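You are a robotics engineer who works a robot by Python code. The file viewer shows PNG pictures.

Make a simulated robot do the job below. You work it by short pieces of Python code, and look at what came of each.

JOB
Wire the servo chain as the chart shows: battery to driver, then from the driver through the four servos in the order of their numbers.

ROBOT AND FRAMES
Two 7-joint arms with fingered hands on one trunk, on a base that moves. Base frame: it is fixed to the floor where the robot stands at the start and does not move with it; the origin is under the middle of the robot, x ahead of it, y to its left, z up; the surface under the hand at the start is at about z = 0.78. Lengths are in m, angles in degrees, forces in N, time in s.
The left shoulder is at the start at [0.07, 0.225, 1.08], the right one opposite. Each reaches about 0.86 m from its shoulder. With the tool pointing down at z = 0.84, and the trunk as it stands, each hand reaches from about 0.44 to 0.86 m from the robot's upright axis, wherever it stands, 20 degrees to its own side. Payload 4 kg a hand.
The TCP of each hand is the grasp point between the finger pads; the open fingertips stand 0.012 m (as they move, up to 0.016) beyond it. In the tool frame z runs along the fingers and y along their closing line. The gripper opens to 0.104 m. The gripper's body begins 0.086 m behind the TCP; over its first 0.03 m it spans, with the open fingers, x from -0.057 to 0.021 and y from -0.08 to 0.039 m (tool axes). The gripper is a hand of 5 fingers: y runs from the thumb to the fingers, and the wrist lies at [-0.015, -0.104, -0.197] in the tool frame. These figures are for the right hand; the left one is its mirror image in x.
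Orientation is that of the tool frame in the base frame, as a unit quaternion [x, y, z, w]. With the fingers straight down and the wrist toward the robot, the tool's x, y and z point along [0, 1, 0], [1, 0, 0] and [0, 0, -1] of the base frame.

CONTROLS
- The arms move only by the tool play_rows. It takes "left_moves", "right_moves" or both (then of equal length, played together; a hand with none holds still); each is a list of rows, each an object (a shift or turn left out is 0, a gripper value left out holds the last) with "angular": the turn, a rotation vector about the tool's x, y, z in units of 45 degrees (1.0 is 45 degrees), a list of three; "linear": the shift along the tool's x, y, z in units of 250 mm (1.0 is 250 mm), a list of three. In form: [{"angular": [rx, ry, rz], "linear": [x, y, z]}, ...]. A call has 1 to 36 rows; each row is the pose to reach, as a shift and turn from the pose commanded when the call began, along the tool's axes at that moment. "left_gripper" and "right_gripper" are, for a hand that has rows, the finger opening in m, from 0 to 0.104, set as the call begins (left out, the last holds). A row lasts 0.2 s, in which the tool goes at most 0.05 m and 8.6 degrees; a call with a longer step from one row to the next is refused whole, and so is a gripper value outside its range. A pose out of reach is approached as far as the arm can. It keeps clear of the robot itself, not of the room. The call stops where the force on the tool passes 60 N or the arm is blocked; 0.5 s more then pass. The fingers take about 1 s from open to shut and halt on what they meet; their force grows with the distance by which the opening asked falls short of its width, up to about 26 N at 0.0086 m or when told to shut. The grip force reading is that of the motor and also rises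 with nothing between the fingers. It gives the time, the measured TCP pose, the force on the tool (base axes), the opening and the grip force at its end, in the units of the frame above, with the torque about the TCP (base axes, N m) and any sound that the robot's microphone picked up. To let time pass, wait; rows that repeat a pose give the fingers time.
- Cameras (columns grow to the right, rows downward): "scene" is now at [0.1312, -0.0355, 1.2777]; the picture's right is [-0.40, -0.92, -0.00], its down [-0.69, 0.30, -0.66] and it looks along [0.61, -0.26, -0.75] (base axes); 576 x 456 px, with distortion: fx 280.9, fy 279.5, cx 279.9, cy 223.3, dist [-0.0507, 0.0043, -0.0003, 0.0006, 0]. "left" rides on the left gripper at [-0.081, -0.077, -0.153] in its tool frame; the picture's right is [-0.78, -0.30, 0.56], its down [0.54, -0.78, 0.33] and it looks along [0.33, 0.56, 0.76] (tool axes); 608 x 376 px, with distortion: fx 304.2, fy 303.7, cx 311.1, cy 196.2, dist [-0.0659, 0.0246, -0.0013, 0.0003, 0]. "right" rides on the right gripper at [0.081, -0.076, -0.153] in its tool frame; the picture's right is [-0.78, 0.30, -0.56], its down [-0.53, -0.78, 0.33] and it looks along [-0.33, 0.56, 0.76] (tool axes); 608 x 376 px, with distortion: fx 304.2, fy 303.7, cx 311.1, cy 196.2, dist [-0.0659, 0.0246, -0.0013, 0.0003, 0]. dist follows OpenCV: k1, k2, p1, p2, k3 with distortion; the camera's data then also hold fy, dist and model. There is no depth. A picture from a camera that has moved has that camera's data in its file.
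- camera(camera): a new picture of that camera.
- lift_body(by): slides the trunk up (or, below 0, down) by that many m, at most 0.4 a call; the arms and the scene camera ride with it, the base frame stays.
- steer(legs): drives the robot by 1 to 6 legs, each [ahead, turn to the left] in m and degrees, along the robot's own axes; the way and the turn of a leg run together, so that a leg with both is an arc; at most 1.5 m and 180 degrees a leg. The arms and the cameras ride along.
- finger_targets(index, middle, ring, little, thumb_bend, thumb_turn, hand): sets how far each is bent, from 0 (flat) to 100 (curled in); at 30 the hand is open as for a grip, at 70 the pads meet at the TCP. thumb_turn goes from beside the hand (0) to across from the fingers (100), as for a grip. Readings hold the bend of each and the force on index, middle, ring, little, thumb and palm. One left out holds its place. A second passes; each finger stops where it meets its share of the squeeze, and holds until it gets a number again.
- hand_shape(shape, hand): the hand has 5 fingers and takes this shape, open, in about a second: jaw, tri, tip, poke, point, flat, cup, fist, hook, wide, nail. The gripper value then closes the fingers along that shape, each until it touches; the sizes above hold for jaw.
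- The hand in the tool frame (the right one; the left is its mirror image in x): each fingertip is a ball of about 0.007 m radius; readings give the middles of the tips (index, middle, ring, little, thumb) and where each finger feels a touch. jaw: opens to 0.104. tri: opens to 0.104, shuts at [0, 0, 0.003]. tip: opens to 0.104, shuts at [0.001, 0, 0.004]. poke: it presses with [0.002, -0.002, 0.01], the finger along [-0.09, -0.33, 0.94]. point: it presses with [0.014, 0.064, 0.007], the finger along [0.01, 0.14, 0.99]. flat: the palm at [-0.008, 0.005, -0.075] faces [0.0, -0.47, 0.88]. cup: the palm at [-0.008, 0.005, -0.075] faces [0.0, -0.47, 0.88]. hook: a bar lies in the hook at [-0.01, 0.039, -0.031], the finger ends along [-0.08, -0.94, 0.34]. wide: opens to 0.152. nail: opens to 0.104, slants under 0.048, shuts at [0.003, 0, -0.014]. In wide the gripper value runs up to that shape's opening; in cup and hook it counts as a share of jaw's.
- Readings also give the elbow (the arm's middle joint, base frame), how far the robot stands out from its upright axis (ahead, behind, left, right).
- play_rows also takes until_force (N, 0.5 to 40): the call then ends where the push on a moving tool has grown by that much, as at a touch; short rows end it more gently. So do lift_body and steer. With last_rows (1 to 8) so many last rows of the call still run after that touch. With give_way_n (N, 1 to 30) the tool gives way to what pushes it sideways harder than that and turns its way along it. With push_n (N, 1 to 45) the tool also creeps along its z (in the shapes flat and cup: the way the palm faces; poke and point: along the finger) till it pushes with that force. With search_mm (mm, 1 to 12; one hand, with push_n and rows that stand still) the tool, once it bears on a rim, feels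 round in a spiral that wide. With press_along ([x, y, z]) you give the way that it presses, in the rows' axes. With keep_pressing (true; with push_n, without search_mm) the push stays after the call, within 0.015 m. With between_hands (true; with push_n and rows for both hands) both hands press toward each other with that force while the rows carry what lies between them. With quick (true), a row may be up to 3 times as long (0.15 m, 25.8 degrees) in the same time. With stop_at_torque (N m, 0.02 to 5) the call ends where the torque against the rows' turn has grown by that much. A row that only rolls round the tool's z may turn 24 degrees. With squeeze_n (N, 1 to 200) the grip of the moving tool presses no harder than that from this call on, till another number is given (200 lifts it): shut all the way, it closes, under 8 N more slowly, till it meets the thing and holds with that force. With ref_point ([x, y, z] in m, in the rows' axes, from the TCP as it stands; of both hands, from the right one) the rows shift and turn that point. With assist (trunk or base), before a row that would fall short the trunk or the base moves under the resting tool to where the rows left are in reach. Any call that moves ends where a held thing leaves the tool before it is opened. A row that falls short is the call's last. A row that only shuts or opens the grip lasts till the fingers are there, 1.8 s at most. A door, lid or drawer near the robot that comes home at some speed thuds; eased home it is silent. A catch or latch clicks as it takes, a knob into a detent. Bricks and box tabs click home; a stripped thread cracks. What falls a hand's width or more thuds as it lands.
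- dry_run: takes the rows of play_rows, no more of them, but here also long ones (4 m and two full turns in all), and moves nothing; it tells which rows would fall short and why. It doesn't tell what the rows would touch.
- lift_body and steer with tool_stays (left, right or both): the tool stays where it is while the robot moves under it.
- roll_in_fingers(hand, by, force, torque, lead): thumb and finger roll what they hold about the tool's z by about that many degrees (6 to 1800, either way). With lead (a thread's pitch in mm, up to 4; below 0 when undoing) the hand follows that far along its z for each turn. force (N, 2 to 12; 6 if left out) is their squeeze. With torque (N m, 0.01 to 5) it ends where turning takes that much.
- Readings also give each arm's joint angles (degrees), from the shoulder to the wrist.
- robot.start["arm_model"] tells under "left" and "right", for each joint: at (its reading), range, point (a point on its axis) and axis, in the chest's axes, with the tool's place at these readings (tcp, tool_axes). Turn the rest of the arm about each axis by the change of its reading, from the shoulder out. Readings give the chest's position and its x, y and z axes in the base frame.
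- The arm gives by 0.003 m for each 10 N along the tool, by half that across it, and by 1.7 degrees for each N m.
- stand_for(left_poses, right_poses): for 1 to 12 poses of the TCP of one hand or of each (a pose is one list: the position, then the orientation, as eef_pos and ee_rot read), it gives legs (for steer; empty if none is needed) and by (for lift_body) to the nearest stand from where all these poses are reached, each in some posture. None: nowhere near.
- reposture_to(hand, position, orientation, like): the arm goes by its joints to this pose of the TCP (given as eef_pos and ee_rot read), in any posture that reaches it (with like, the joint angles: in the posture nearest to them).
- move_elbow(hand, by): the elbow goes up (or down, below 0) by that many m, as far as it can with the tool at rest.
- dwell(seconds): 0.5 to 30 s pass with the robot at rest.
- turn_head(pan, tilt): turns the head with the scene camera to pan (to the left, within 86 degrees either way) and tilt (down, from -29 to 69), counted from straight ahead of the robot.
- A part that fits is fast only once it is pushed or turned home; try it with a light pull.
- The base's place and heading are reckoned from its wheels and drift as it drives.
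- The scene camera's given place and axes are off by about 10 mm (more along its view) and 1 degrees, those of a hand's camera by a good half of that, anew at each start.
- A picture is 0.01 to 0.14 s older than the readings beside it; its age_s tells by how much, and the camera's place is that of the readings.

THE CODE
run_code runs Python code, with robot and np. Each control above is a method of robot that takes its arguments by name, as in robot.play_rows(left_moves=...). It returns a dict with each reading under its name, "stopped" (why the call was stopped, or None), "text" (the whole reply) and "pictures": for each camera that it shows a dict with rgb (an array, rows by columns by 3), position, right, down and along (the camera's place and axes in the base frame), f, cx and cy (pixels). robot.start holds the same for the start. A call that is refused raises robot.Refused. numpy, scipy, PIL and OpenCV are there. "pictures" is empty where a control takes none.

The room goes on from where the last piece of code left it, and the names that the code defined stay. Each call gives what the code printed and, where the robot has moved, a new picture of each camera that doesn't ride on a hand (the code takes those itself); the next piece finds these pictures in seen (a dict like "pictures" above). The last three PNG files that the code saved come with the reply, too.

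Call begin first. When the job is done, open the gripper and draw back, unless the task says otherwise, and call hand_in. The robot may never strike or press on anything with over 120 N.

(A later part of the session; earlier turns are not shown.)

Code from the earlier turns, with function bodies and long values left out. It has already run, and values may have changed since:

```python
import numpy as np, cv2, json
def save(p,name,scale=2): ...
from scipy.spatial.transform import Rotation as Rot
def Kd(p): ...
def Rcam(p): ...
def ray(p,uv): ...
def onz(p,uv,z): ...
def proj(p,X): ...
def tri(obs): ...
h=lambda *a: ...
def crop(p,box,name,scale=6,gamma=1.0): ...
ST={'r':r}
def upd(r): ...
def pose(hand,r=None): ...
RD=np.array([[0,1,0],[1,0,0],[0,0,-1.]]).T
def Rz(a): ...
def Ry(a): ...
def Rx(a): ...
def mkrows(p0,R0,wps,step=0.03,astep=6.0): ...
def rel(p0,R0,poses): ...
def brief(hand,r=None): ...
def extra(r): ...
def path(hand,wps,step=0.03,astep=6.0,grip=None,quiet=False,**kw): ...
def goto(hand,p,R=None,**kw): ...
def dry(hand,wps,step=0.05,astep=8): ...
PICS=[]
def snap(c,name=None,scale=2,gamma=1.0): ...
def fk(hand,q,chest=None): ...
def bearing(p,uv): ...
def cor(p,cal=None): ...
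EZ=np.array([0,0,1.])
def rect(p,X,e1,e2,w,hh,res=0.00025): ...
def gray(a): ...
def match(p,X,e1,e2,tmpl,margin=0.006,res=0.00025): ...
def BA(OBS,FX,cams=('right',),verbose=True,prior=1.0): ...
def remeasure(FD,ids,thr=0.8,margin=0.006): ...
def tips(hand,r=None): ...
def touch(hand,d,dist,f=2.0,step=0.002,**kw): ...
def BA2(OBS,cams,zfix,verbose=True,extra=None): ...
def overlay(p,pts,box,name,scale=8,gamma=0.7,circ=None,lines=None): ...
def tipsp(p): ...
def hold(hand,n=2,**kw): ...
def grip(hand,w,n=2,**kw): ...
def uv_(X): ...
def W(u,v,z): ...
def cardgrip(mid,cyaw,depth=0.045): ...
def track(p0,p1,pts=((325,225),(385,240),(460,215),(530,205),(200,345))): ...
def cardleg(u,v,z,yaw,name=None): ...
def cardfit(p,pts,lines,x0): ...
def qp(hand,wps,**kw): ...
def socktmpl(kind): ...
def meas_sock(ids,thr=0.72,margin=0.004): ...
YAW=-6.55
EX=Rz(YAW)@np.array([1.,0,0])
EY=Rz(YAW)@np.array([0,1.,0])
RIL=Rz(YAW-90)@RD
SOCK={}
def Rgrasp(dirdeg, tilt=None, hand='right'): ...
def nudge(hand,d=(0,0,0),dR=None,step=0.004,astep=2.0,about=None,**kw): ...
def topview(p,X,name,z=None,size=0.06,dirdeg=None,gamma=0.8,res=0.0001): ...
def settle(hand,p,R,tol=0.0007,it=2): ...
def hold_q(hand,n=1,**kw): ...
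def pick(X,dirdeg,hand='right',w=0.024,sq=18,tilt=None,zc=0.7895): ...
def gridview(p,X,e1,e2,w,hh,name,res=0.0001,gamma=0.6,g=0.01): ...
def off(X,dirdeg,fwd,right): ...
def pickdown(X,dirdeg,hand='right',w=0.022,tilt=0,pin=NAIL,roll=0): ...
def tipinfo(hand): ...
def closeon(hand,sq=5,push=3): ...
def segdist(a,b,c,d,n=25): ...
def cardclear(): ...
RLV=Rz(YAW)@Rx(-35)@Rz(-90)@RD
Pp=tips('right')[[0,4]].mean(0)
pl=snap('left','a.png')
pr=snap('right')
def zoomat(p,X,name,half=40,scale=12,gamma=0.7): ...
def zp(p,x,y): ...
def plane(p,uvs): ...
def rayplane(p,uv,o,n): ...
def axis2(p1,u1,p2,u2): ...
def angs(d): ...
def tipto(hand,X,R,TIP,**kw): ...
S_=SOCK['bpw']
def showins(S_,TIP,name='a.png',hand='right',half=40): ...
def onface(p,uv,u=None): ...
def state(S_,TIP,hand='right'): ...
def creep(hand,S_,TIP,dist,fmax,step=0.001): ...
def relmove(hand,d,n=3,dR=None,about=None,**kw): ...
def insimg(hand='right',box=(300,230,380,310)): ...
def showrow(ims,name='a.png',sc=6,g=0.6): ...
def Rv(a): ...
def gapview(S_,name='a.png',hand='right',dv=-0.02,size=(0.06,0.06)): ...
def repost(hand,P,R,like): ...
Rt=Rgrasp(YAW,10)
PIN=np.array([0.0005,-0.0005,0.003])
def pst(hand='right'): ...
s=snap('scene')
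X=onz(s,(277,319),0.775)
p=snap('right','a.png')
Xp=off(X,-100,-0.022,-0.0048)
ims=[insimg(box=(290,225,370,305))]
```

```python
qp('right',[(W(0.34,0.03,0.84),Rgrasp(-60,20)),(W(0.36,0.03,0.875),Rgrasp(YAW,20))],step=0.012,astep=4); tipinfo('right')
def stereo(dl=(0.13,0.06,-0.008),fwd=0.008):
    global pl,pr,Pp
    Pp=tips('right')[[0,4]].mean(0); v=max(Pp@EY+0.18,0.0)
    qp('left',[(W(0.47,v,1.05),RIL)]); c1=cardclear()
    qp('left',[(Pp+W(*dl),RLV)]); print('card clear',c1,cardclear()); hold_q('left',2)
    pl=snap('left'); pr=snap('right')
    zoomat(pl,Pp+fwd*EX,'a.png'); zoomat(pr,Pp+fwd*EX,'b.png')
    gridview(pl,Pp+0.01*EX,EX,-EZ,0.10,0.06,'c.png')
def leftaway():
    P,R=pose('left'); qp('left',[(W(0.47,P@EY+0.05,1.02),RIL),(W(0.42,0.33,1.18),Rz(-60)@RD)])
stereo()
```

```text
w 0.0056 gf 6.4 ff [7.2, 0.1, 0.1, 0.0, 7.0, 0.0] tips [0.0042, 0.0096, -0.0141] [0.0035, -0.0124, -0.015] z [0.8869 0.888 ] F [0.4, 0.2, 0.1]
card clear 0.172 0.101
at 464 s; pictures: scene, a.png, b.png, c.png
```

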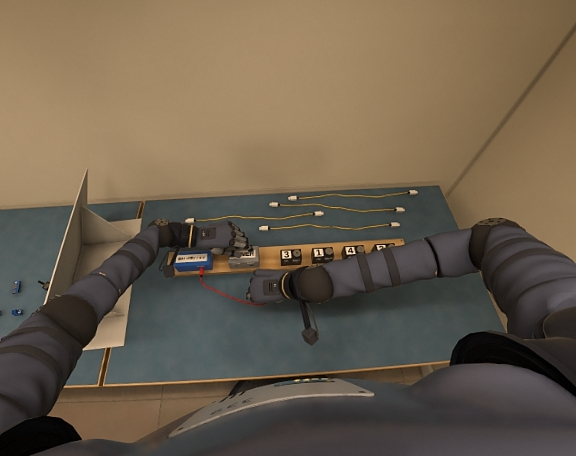

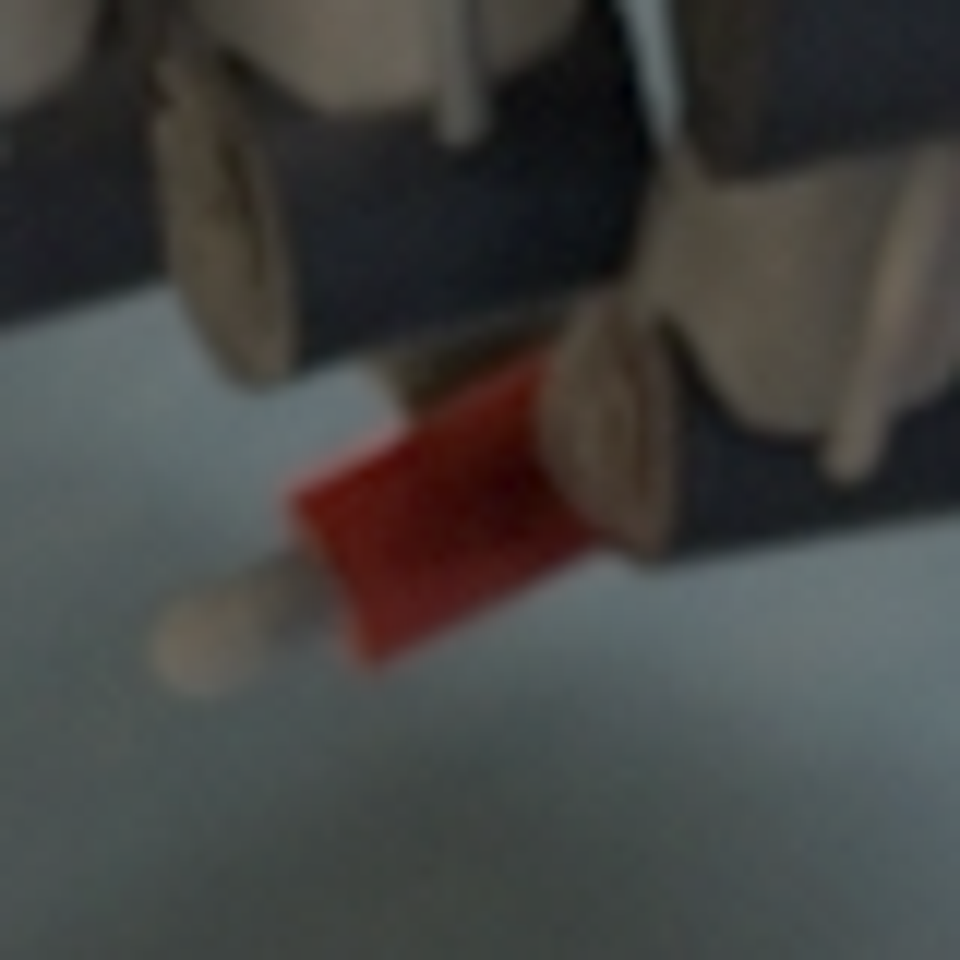

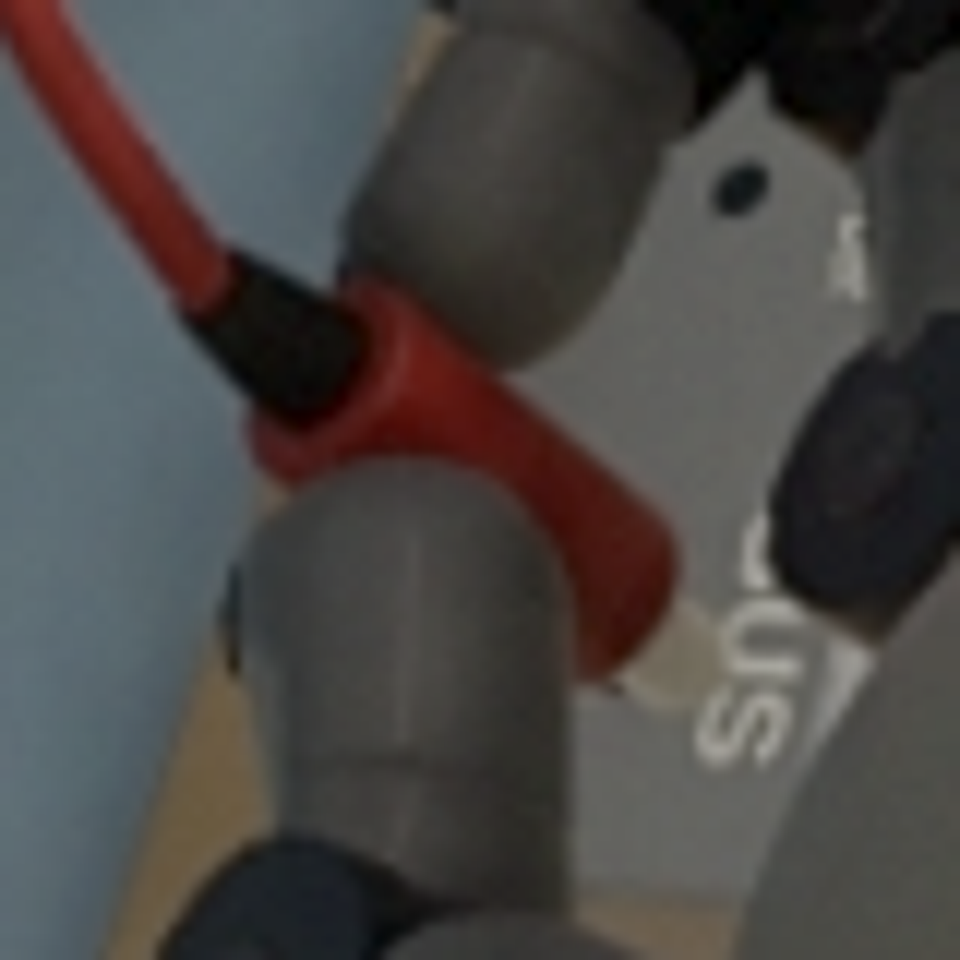

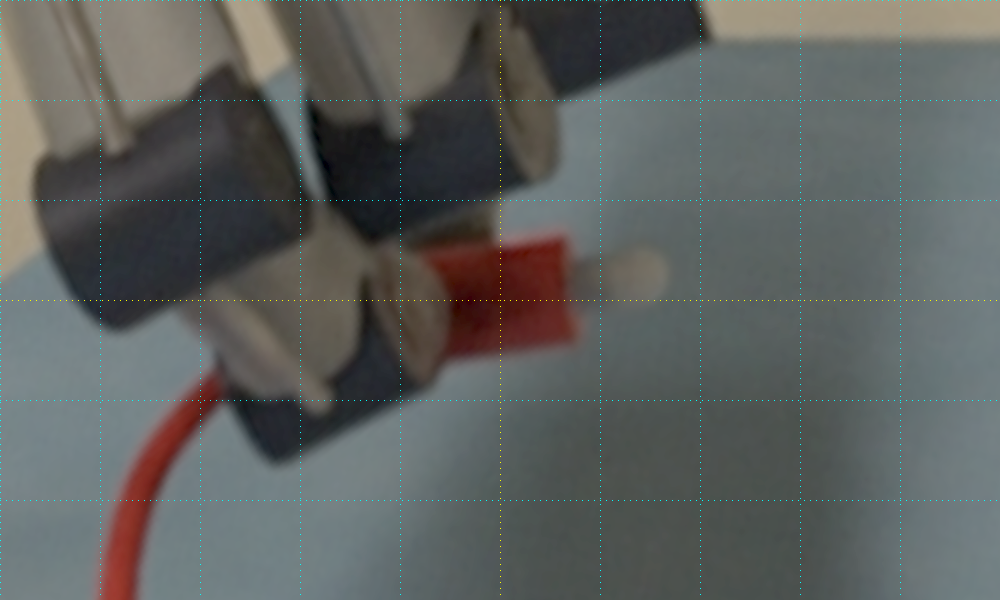

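```python
d,PLl,PLr=axis2(pl,[zp(pl,200,645),zp(pl,330,582),zp(pl,570,448)],pr,[zp(pr,205,285),zp(pr,325,378),zp(pr,610,585),zp(pr,700,665)])
print('yaw,pitch',angs(d))
for n,uv in dict(tip=(700,665),front=(610,585),rear=(325,378),relief=(205,285)).items(): print(n,uv_(rayplane(pr,zp(pr,*uv),*PLl)))
for n,uv in dict(tip=(160,665),front=(330,582)).items(): print(n,uv_(rayplane(pl,zp(pl,*uv),*PLr)))
P,R=pose('right',pr['r'])
Xf=(rayplane(pr,zp(pr,610,585),*PLl)+rayplane(pl,zp(pl,330,582),*PLr))/2
TIP=R.T@(Xf+0.009*d-P); print(TIP)
leftaway()
S_=SOCK['dpw']; Rin=Rgrasp(YAW-float(angs(d)[0]),17)
tipto('right',S_-0.04*EX+[0,0,0.02],Rin,TIP,step=0.012)
tipto('right',S_-0.004*EX+[0,0,0.009],Rin,TIP,step=0.003,until_force=2.5); settle('right',S_-0.004*EX+[0,0,0.009]-Rin@TIP,Rin); hold_q('right',2); brief('right')
p=showins(S_,TIP)
```

```text
yaw,pitch (np.float64(0.2), np.float64(8.2))
tip [0.3772 0.0286 0.8898]
front [0.3692 0.029  0.8888]
rear [0.3473 0.0286 0.8855]
relief [0.3387 0.0287 0.8843]
tip [0.3781 0.0287 0.8901]
front [0.3686 0.0288 0.8884]
[-0.0204 -0.0011 -0.0063]
right t 475.5 pos [0.4551, 0.0682, 0.8167] rot [0.062, 0.988, -0.01, 0.144] F [-0.6, 0.5, 0.1] T [-0.01, 0.02, -0.03] w 0.0056 gf 7.0 ff [7.4, 0.1, 0.0, 0.1, 7.2, 0.1] q [52.2, 12.6, -107.5, 73.6, 30.8, -21.8, 8.9] elb [0.326, -0.2771, 1.1815] chest 1.3857 stopped None
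tip-socket (mm) [-5.4  0.1  9.3]
at 476 s; pictures: scene, a.png
```

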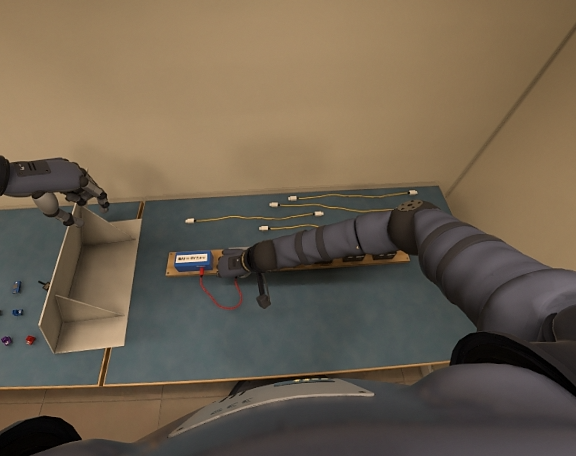

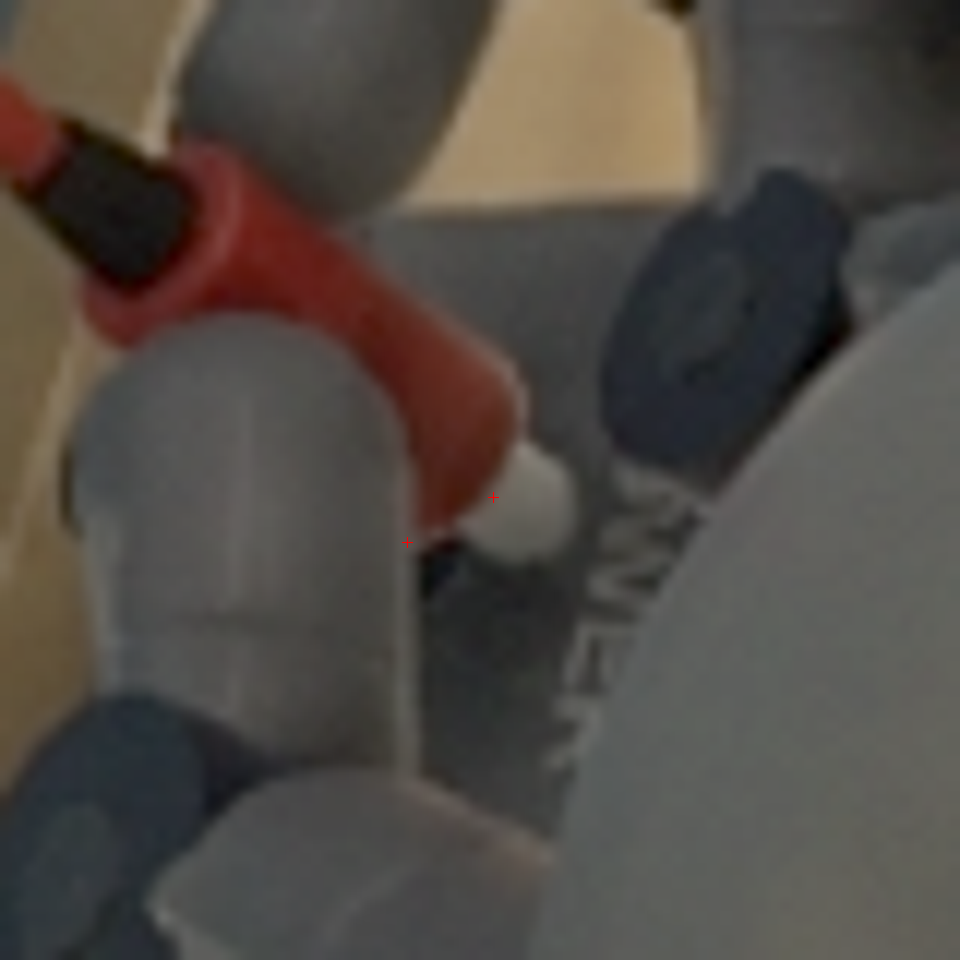

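```python
MOUNT={}
for c in('right','left'):
    Ts=[];Rs=[]
    for p_ in PICS:
        if p_['cam']==c and 'r' in p_:
            P,R=pose(c,p_['r']); Ts.append(R.T@(p_['position']-P)); Rs.append(R.T@Rcam(p_))
    Ts=np.array(Ts); MOUNT[c]=(np.median(Ts,0),Rot.from_matrix(np.array(Rs)).mean().as_matrix()); print(c,MOUNT[c][0],Ts.std(0))
def toolpose(p):
    t,Rm=MOUNT[p['cam']]; R=Rcam(p)@Rm.T; return np.array(p['position'])-R@t,R
for p_ in (pr,p): print(toolpose(p_)[0],pose('right',p_['r'])[0])
P,R=toolpose(pr); TIP=R.T@(Xf+0.009*d-P); print(TIP)
p=showins(S_,TIP)
```

```text
right [ 0.0804 -0.0758 -0.1532] [0.0009 0.001  0.0008]
left [-0.0806 -0.0768 -0.1533] [0.0009 0.0008 0.001 ]
[ 0.362  -0.0113  0.8753] [ 0.3618 -0.0113  0.877 ]
[0.4559 0.0672 0.8177] [0.4551 0.0682 0.8167]
[-0.0208 -0.0011 -0.008 ]
tip-socket (mm) [-5.5  0.1 11. ]
at 476 s; pictures: a.png
```

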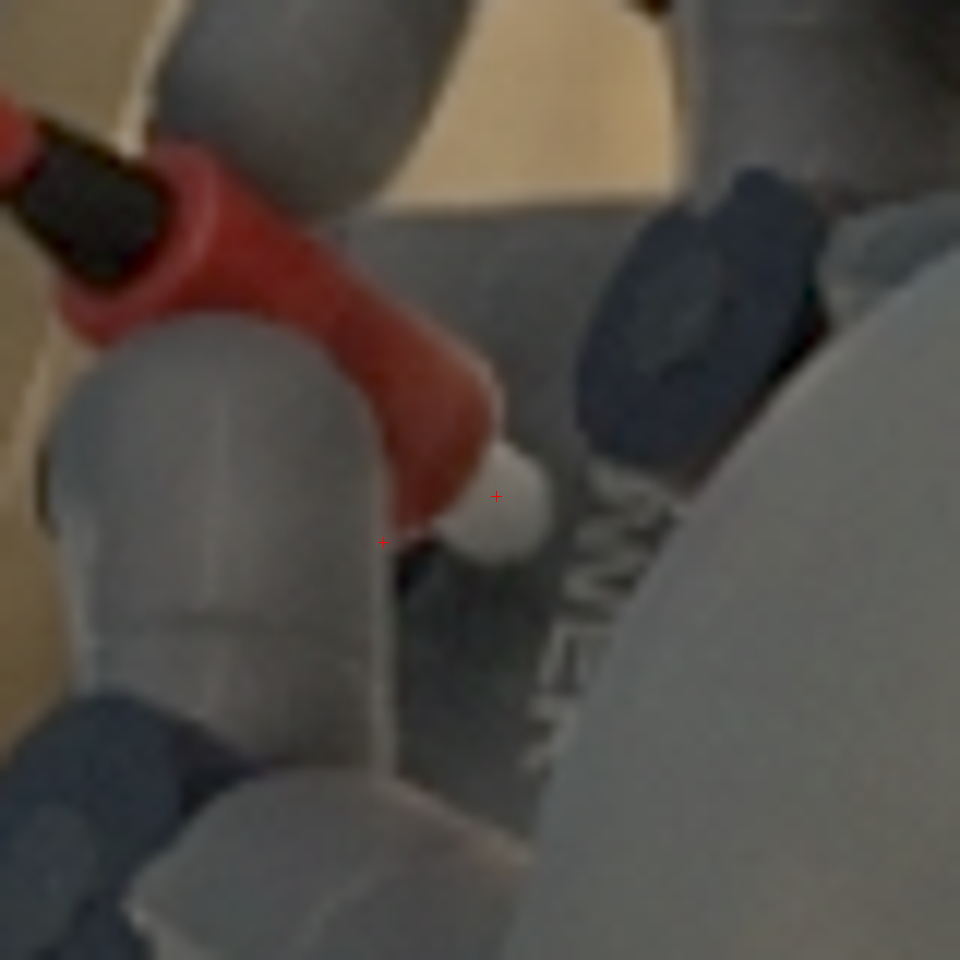

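```python
def pose2(hand):
    p=robot.camera(camera=hand)['pictures'][hand]; p['cam']=hand; return toolpose(p)
def settle(hand,p,R,tol=0.0004,it=3):
    for k in range(it):
        hold_q(hand,1); p0,R0=pose2(hand); e=p-p0; a=np.degrees(np.linalg.norm(Rot.from_matrix(R0.T@R).as_rotvec()))
        if np.linalg.norm(e)<tol and a<0.3: break
        upd(robot.play_rows(**{hand+'_moves':rel(p0,R0,mkrows(p0,R0,[(p,R)],0.003,2)+[(p,R)])}))
def showins(S_,TIP,name='a.png',hand='right',half=40):
    p=snap(hand); P,R=toolpose(p); T=P+R@TIP
    uv=proj(cor(p),T)[0]; x0=int(uv[0]-half);y0=int(uv[1]-half); sc=960//(2*half)
    overlay(p,[T,S_],(x0,y0,x0+2*half,y0+2*half),name,sc,0.6); p['z']=(x0,y0,sc)
    print('tip-socket (mm)',(uv_(T-S_)*1000).round(1)); return p
def state(S_,TIP,hand='right'):
    P,R=pose2(hand); r=ST['r']; F=uv_(r.get(hand+'_mean force',r[hand+'_ft_force']))
    print('tip-sock',(uv_(P+R@TIP-S_)*1000).round(1),'F',F.round(1),'ff',r[hand+'_finger forces'],'w',r[hand+'_grip_width']); return F
settle('right',S_+W(-0.002,0,0.0005)-Rin@TIP,Rin); state(S_,TIP)
p=showins(S_,TIP)
```

```text
tip-sock [-0.4 -0.7  1.3] F [-1.5 -0.4 -1.8] ff [7.9, 0.0, 0.0, 0.1, 9.0, 0.0] w 0.0056
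tip-socket (mm) [-0.4 -0.7  1.3]
at 479 s; pictures: scene, a.png
```

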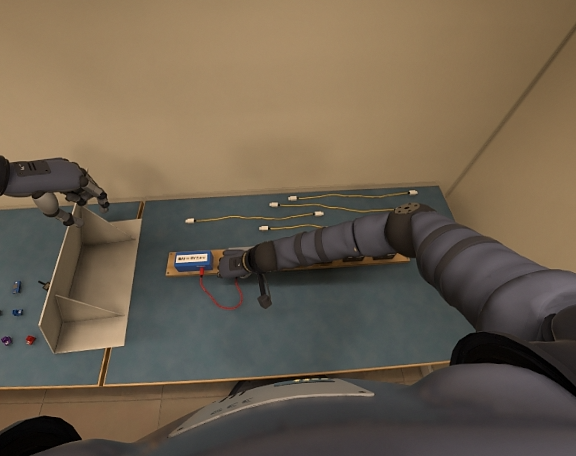

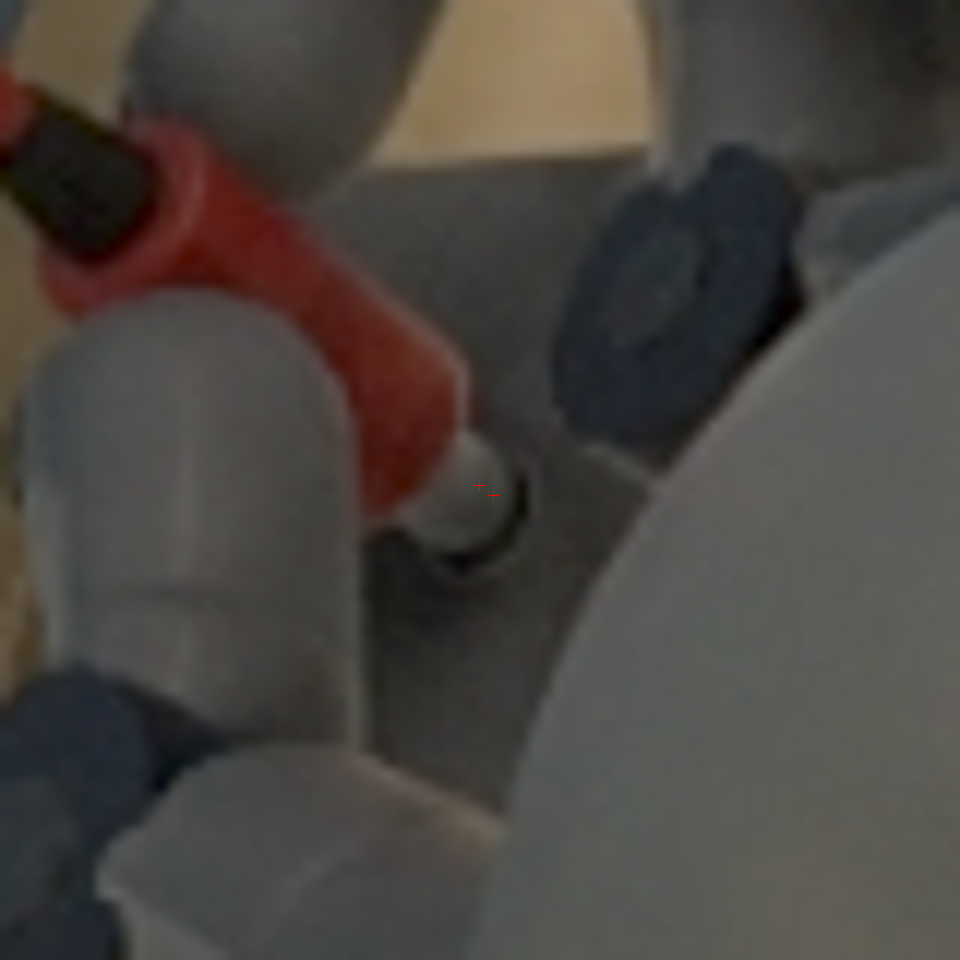

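```python
ims=[]
for k in range(8):
    relmove('right',W(0.0012,0.0001,0.0003 if k>=2 else -0.0003),n=3); F=state(S_,TIP)
    if k in(2,5): ims.append(insimg())
    if F[0]<-8: break
ims.append(insimg()); showrow(ims)
```

```text
tip-sock [-1.6 -0.4  1.3] F [-1.3 -0.1 -1.4] ff [7.8, 0.0, 0.0, 0.1, 8.7, 0.0] w 0.0056
tip-sock [-0.6  0.2  1.2] F [-1.9 -0.  -0.6] ff [7.6, 0.0, 0.1, 0.0, 8.7, 0.0] w 0.0056
tip-sock [-0.3  0.4  1.1] F [-2.3 -0.1 -1.4] ff [7.6, 0.1, 0.1, 0.0, 8.5, 0.0] w 0.0056
tip-sock [2.7 0.9 2.7] F [-2.9  0.1 -1.1] ff [7.5, 0.0, 0.1, 0.0, 8.7, 0.0] w 0.0055
tip-sock [1.6 0.1 0.8] F [-4.3 -0.3 -0.6] ff [7.6, 0.0, 0.1, 0.1, 8.6, 0.0] w 0.0055
tip-sock [1.8 0.2 0.7] F [-4.2 -0.1 -0.9] ff [7.5, 0.0, 0.0, 0.1, 8.6, 0.1] w 0.0053
tip-sock [4.5 1.2 2.3] F [-6.1 -0.2 -1.2] ff [7.7, 0.1, 0.0, 0.1, 9.2, 0.1] w 0.0054
tip-sock [4.2 0.1 2.2] F [-6.8  0.5 -0.6] ff [8.3, 0.0, 0.0, 0.0, 9.1, 0.0] w 0.0053
at 484 s; pictures: scene, a.png
```

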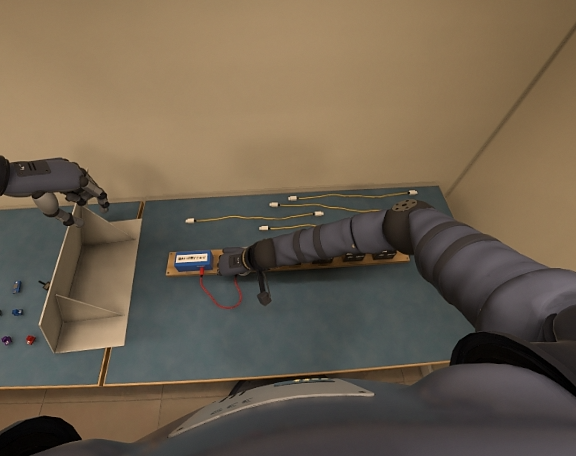

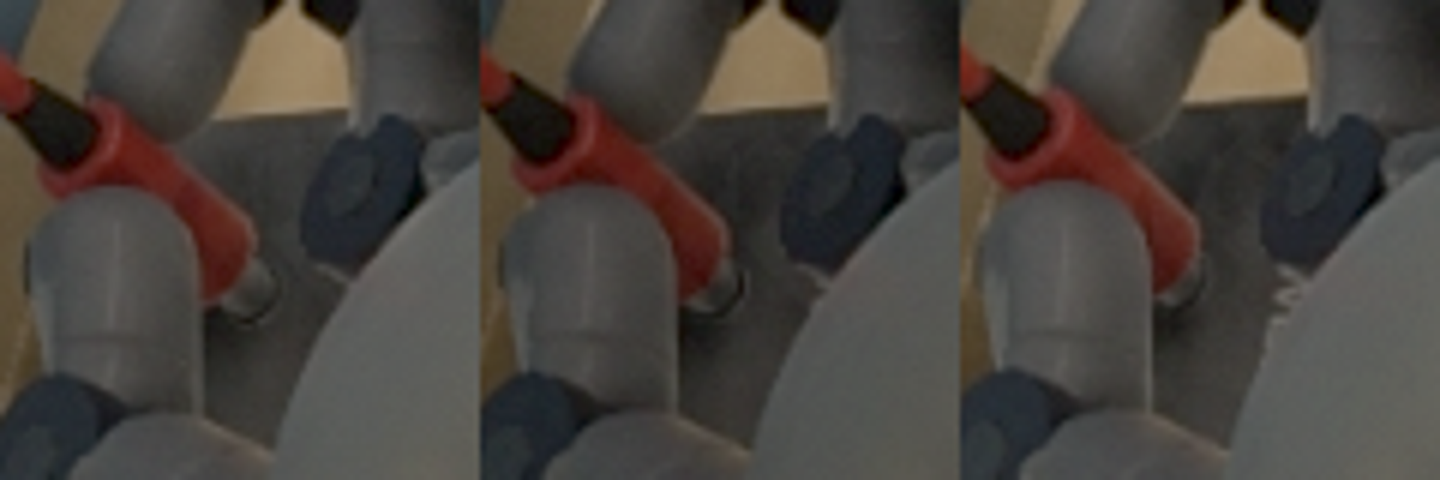

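```python
ims=[]
for k in range(3):
    r=relmove('right',W(0.0012,0.0,0.0001),n=3); F=state(S_,TIP); ims.append(insimg())
    if F[0]<-9.5 or r['right_finger forces'][1]>3: break
showrow(ims)
```

```text
tip-sock [4.7 0.5 2.2] F [-7.3 -0.4 -0.8] ff [7.6, 0.1, 0.0, 0.0, 9.6, 0.1] w 0.0053
tip-sock [6.6 0.7 2.5] F [-7.4 -0.1 -0.5] ff [8.1, 0.1, 0.0, 0.1, 9.6, 0.0] w 0.0054
tip-sock [6.7 0.6 3.3] F [-7.7  0.2 -0.4] ff [8.6, 0.1, 0.1, 0.0, 9.9, 0.0] w 0.0054
at 486 s; pictures: scene, a.png
```

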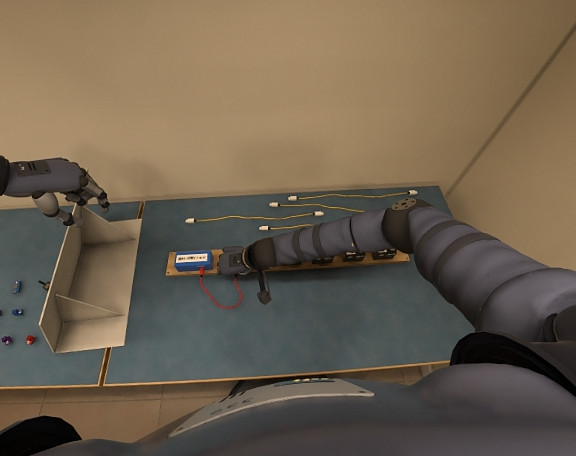

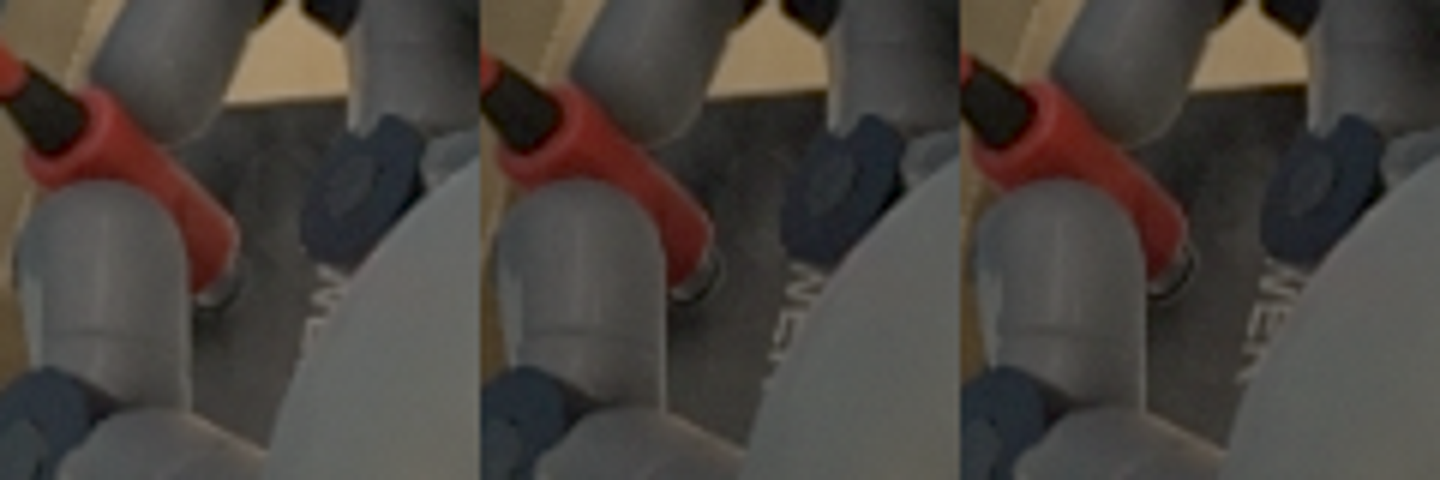

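```python
def unload(hand='right',thr=1.5):
    for k in range(16):
        r=relmove(hand,W(-0.0013,0,0.0),n=3); F=uv_(r[hand+'_mean force'])
        if F[0]>-thr: break
    print('unloaded',k+1,F.round(1),r[hand+'_finger forces'])
unload()
relmove('right',W(-0.001,0,0),n=4,right_gripper=0.024); tipinfo('right')
nudge('right',W(-0.004,0,0.04),step=0.005); nudge('right',W(0,0,0.04),step=0.02)
r=upd(robot.hand_shape(shape='tip',hand='right')); hold_q('right',3,right_gripper=0.024)
Xg=S_+W(-0.0205,0,-0.0008)
qp('right',[(Xg+[0,0,0.03]-Rt@PIN,Rt)]); settle('right',Xg+[0,0,0.03]-Rt@PIN,Rt,it=1)
p=snap('right'); overlay(p,[Xg,S_],(230,215,350,315),'b.png',8,0.6);
qp('right',[(Xg-Rt@PIN,Rt)],step=0.004,until_force=2); settle('right',Xg-Rt@PIN,Rt,it=2); brief('right')
p=snap('right'); overlay(p,[Xg,S_]+list(tips('right')[[0,4]]),(260,215,360,315),'a.png',9,0.6);
```

```text
unloaded 4 [-1.4  0.5 -0.6] [8.5, 0.0, 0.0, 0.0, 9.5, 0.0]
w 0.0236 gf 0.0 ff [0.0, 0.0, 0.0, 0.1, 0.0, 0.0] tips [0.0024, 0.0191, -0.0141] [0.003, -0.0202, -0.0154] z [0.8205 0.8213] F [0.2, 0.9, -0.8]
right t 501.5 pos [0.4567, 0.0683, 0.8216] rot [0.058, 0.994, -0.007, 0.09] F [-0.3, 0.5, 0.6] T [0.01, -0.01, 0.01] w 0.0218 gf 0.1 ff [0.0, 0.0, 0.0, 0.1, 0.1, 0.0] q [59.5, 9.9, -116.4, 70.7, 52.1, -15.5, 1.6] elb [0.3496, -0.2629, 1.21] chest 1.3852 stopped None
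at 502 s; pictures: scene, b.png, a.png
```

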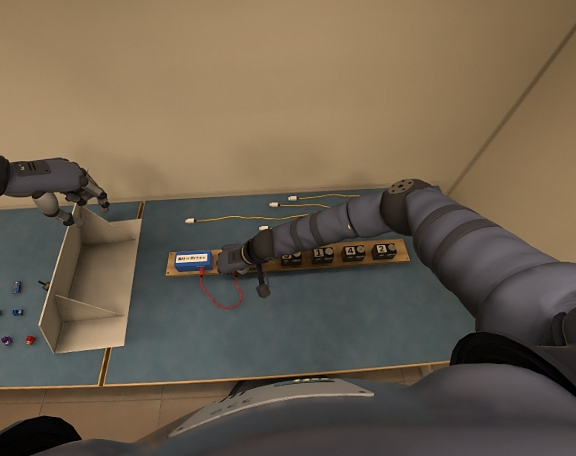

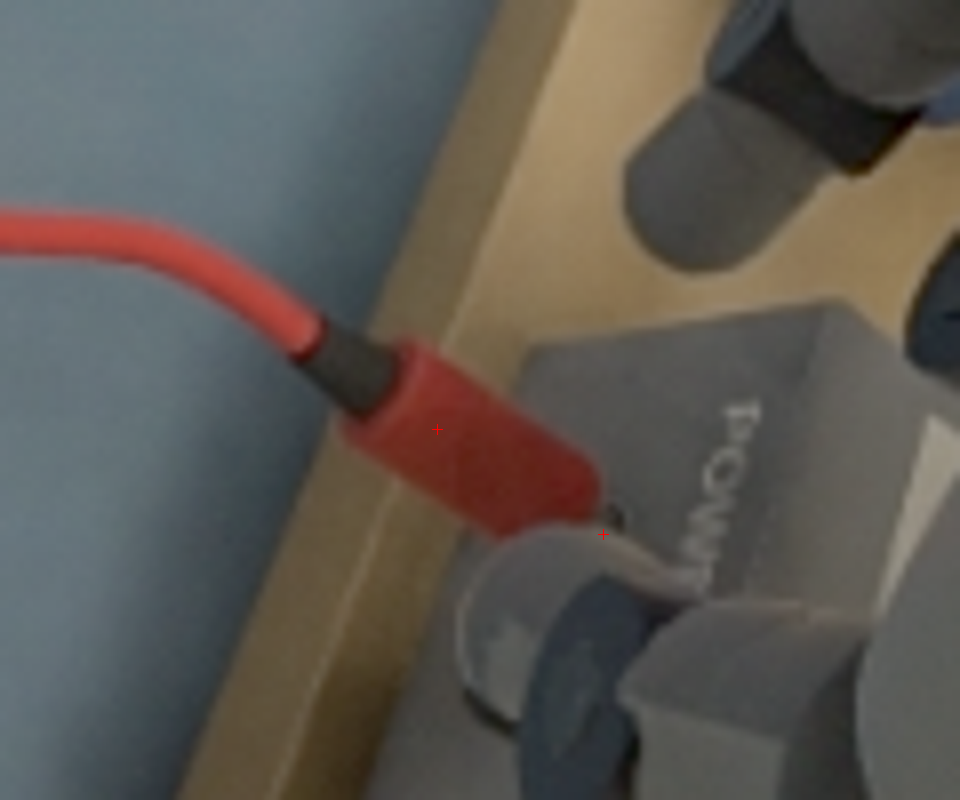

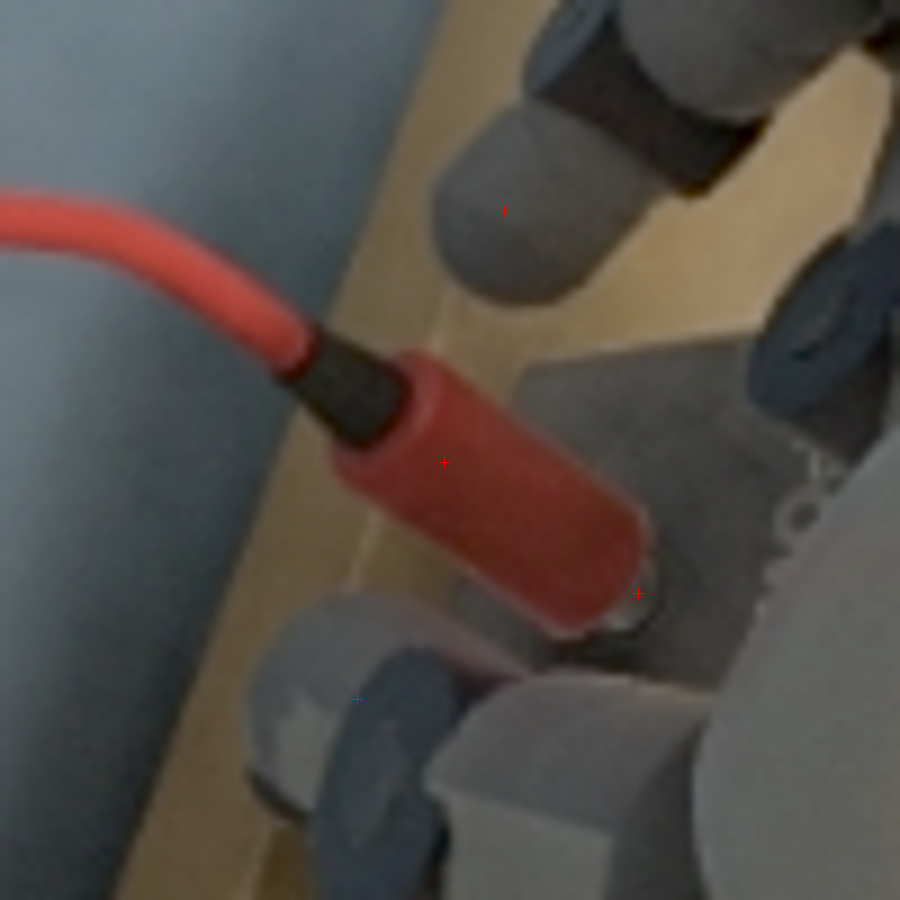

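```python
relmove('right',W(0,0.0005,-0.001),n=2)
hold_q('right',5,right_gripper=0.0,squeeze_n=24); tipinfo('right')
def pushhome(fmax=22,nmax=22,step=0.0012,box=(280,225,360,305),dv=0,dz=0):
    ims=[insimg(box=box)]; heard=False
    for k in range(nmax):
        r=relmove('right',W(step,dv,dz),n=3); F=pst()
        if 'heard' in r['text']: heard=True; break
        if F[0]<-fmax or r['right_finger forces'][0]<3 or r['stopped']: break
    ims.append(insimg(box=box))
    if heard: r=relmove('right',W(0.0008,0,0),n=3); pst(); ims.append(insimg(box=box))
    showrow(ims); return heard
pushhome(dv=-0.0001,dz=-0.0001)
```

```text
w 0.0036 gf 24.5 ff [22.1, 0.1, 0.1, 0.1, 24.1, 0.0] tips [0.0005, 0.0084, 0.0041] [0.0013, -0.0104, 0.0031] z [0.8154 0.8162] F [-0.1, -1.8, -0.4]
pinch [-20.    1.9  -2.2] F [-2.  -1.1  0.2] ff [22.1, 0.0, 0.1, 0.1, 23.4, 0.0] w 0.0035
pinch [-19.7   1.8  -2.3] F [-4.  -1.1 -0.1] ff [22.1, 0.0, 0.0, 0.1, 23.4, 0.0] w 0.0035
pinch [-20.9   0.4  -2.3] F [-5.3 -0.5  0.4] ff [22.2, 0.0, 0.0, 0.0, 23.2, 0.0] w 0.0035
pinch [-20.5   0.6  -2.5] F [-6.4 -0.7 -0.2] ff [23.0, 0.0, 0.0, 0.0, 24.3, 0.1] w 0.004
pinch [-19.8   2.6  -3.2] F [-7.  -1.  -0.2] ff [23.2, 0.1, 0.0, 0.0, 25.0, 0.1] w 0.0039
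pinch [-19.6   2.3  -3.4] F [-7.4 -0.   0. ] ff [23.7, 0.0, 0.0, 0.0, 24.9, 0.0] w 0.0039
pinch [-18.    2.5  -3.5] F [-10.   -1.5   0.2] ff [23.3, 0.0, 0.0, 0.0, 25.3, 0.0] w 0.004
pinch [-17.6   2.4  -3.6] F [-11.   -0.3   0.3] ff [23.3, 0.0, 0.0, 0.1, 24.8, 0.1] w 0.004
pinch [-17.5   2.3  -3.6] F [-11.7  -0.8   0.6] ff [23.3, 0.0, 0.1, 0.0, 24.9, 0.0] w 0.004
['heard: snap']
pinch [-14.2   1.7  -3. ] F [-10.3  -1.    0.6] ff [22.9, 0.0, 0.0, 0.0, 24.8, 0.0] w 0.004
pinch [-13.9   1.6  -2.5] F [-10.1  -1.1  -0.2] ff [22.6, 0.0, 0.0, 0.0, 25.2, 0.0] w 0.004
at 512 s; pictures: scene, a.png
```

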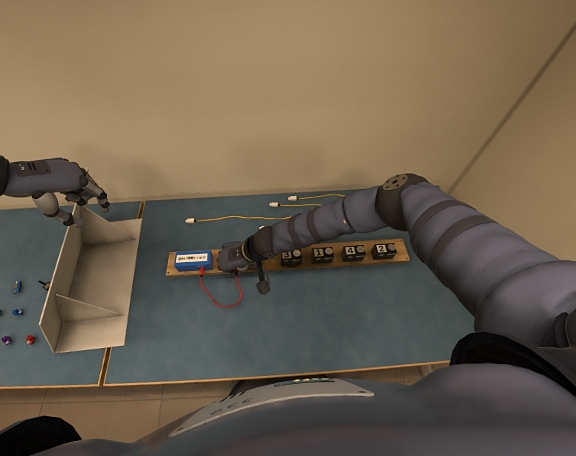

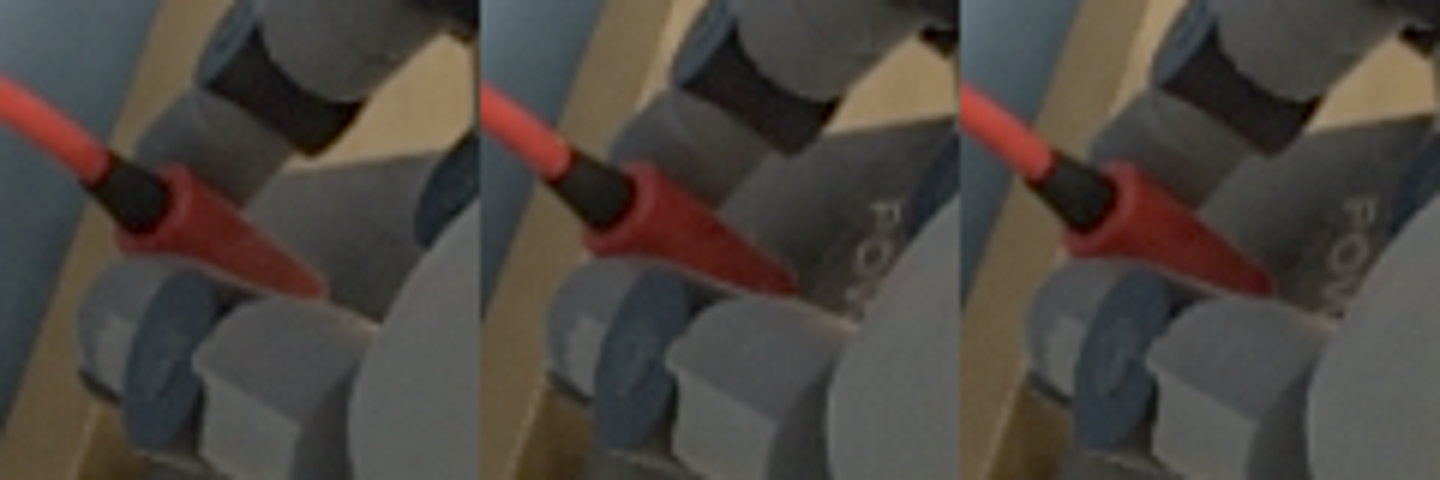

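```python
for k in range(3): relmove('right',W(0.001,0,0),n=3); pst()
unload()
for k in range(4):
    relmove('right',W(-0.001,0,0),n=3); F=pst()
    if F[0]>2.5: break
relmove('right',W(0.002,0,0),n=2)
relmove('right',W(0,0,0),n=4,right_gripper=0.024)
nudge('right',W(-0.004,0,0.05),step=0.008)
def gapview(S_,name='a.png',hand='right',dv=-0.06,size=(0.08,0.06),c=0.0):
    R=Rz(YAW+45)@RD; cam=np.array(S_)+W(-0.018,dv,0)+np.array([0,0,0.21]); 
    P=cam-R@np.array([0.081,-0.076,-0.153])
    qp(hand,[(P,R)],step=0.02); hold_q(hand,2); p=snap(hand)
    return p,gridview(p,np.array(S_)-0.01*EX+c*EY,-EY,-EX,*size,name,gamma=0.7)
p,_=gapview(S_); save(p,'b.png'); brief('right')
```

```text
pinch [-13.8   1.5  -2.5] F [-11.3  -1.    0.4] ff [23.2, 0.0, 0.0, 0.0, 24.6, 0.0] w 0.004
pinch [-14.4   1.   -1.7] F [-13.6  -2.6   0.6] ff [22.8, 0.1, 0.0, 0.0, 25.8, 0.0] w 0.0041
pinch [-14.2   1.   -1.7] F [-14.   -1.9   1. ] ff [23.2, 0.1, 0.1, 0.1, 25.2, 0.1] w 0.0041
unloaded 9 [-0.2 -0.7  0.1] [21.9, 0.0, 0.1, 0.1, 23.4, 0.0]
pinch [-16.8  -1.   -3.8] F [ 1.5 -1.  -0.1] ff [21.9, 0.0, 0.1, 0.0, 23.9, 0.0] w 0.0038
pinch [-17.2   0.9  -3.7] F [ 3.7 -1.2  0.7] ff [22.4, 0.0, 0.0, 0.1, 24.4, 0.1] w 0.004
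right t 529.0 pos [0.5622, -0.0095, 0.8773] rot [0.436, 0.9, 0.004, 0.001] F [-0.3, 0.2, 0.1] T [0.04, -0.02, 0.03] w 0.0246 gf 0.0 ff [0.0, 0.0, 0.0, 0.0, 0.1, 0.0] q [54.5, 20.4, -91.9, 72.7, 38.7, -33.9, 35.2] elb [0.324, -0.32, 1.2026] chest 1.3833 stopped None
at 529 s; pictures: scene, a.png, b.png
```

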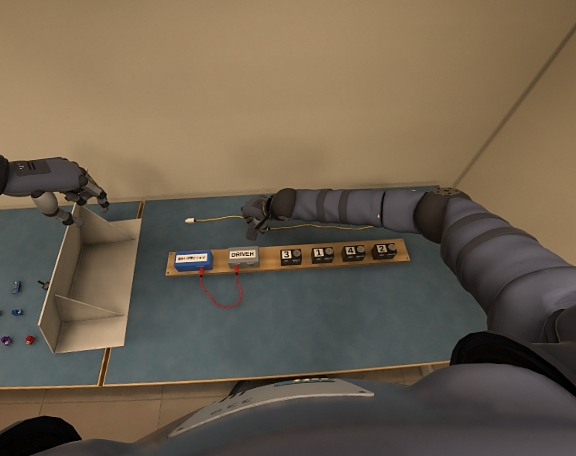

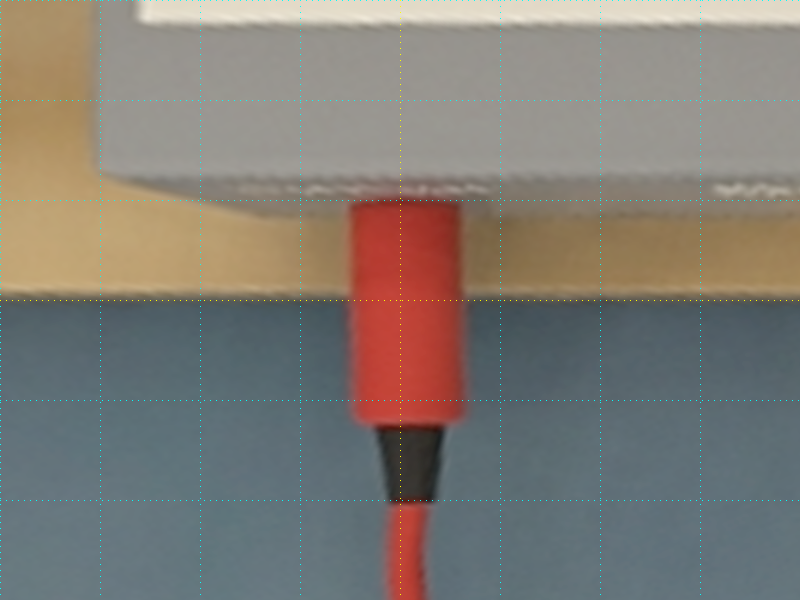

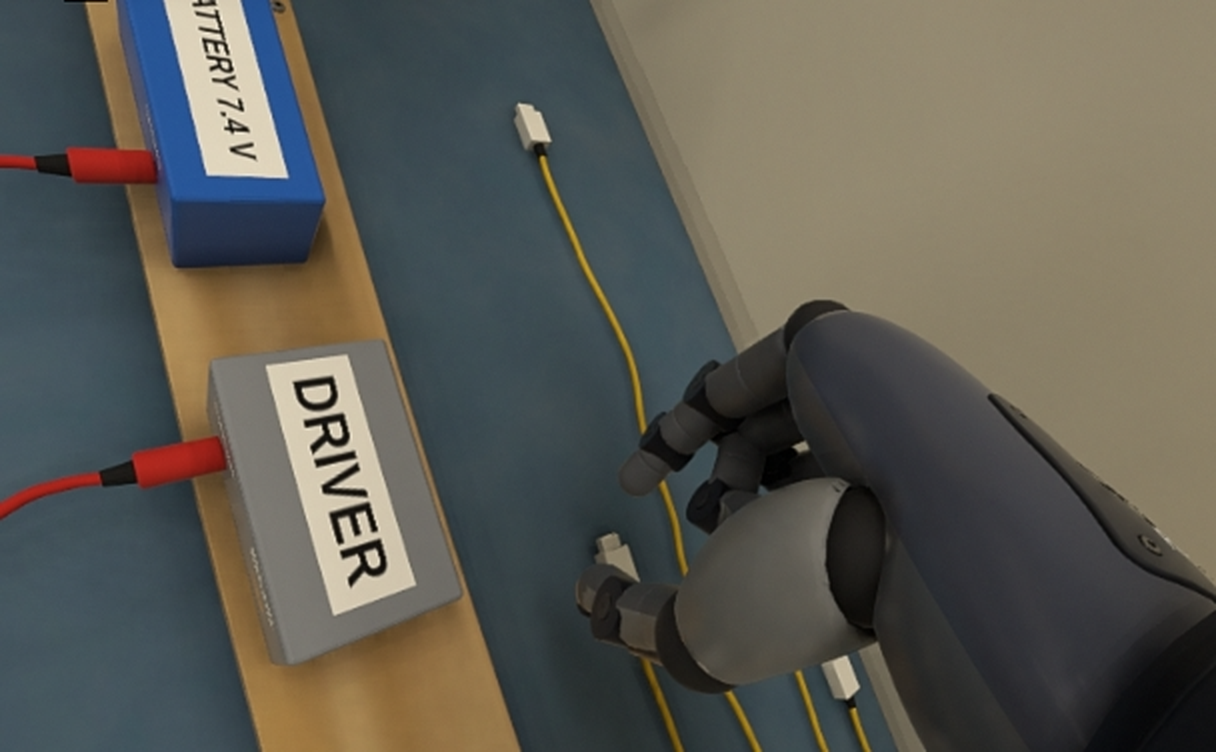

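```python
XA=np.array([0.5484,-0.4739,0.790])
qp('right',[(W(0.52,-0.15,0.93),Rgrasp(-70,5)),(XA+[0,0,0.08],Rgrasp(-96.5,10)),(XA+[0,0,0.035],None)],grip=0.04); hold_q('right',2); brief('right')
p=snap('right','a.png'); topview(p,XA,'b.png',dirdeg=-96.5,size=0.07);
```

```text
right t 534.0 pos [0.5483, -0.4744, 0.8245] rot [0.743, 0.664, -0.067, 0.058] F [0.0, 0.6, 0.0] T [0.02, 0.01, 0.01] w 0.0387 gf 0.1 ff [0.0, 0.0, 0.1, 0.0, 0.0, 0.1] q [41.4, 53.1, -81.2, 63.4, 25.4, -25.3, 58.0] elb [0.216, -0.4778, 1.2259] chest 1.3822 stopped None
at 534 s; pictures: scene, a.png, b.png
```

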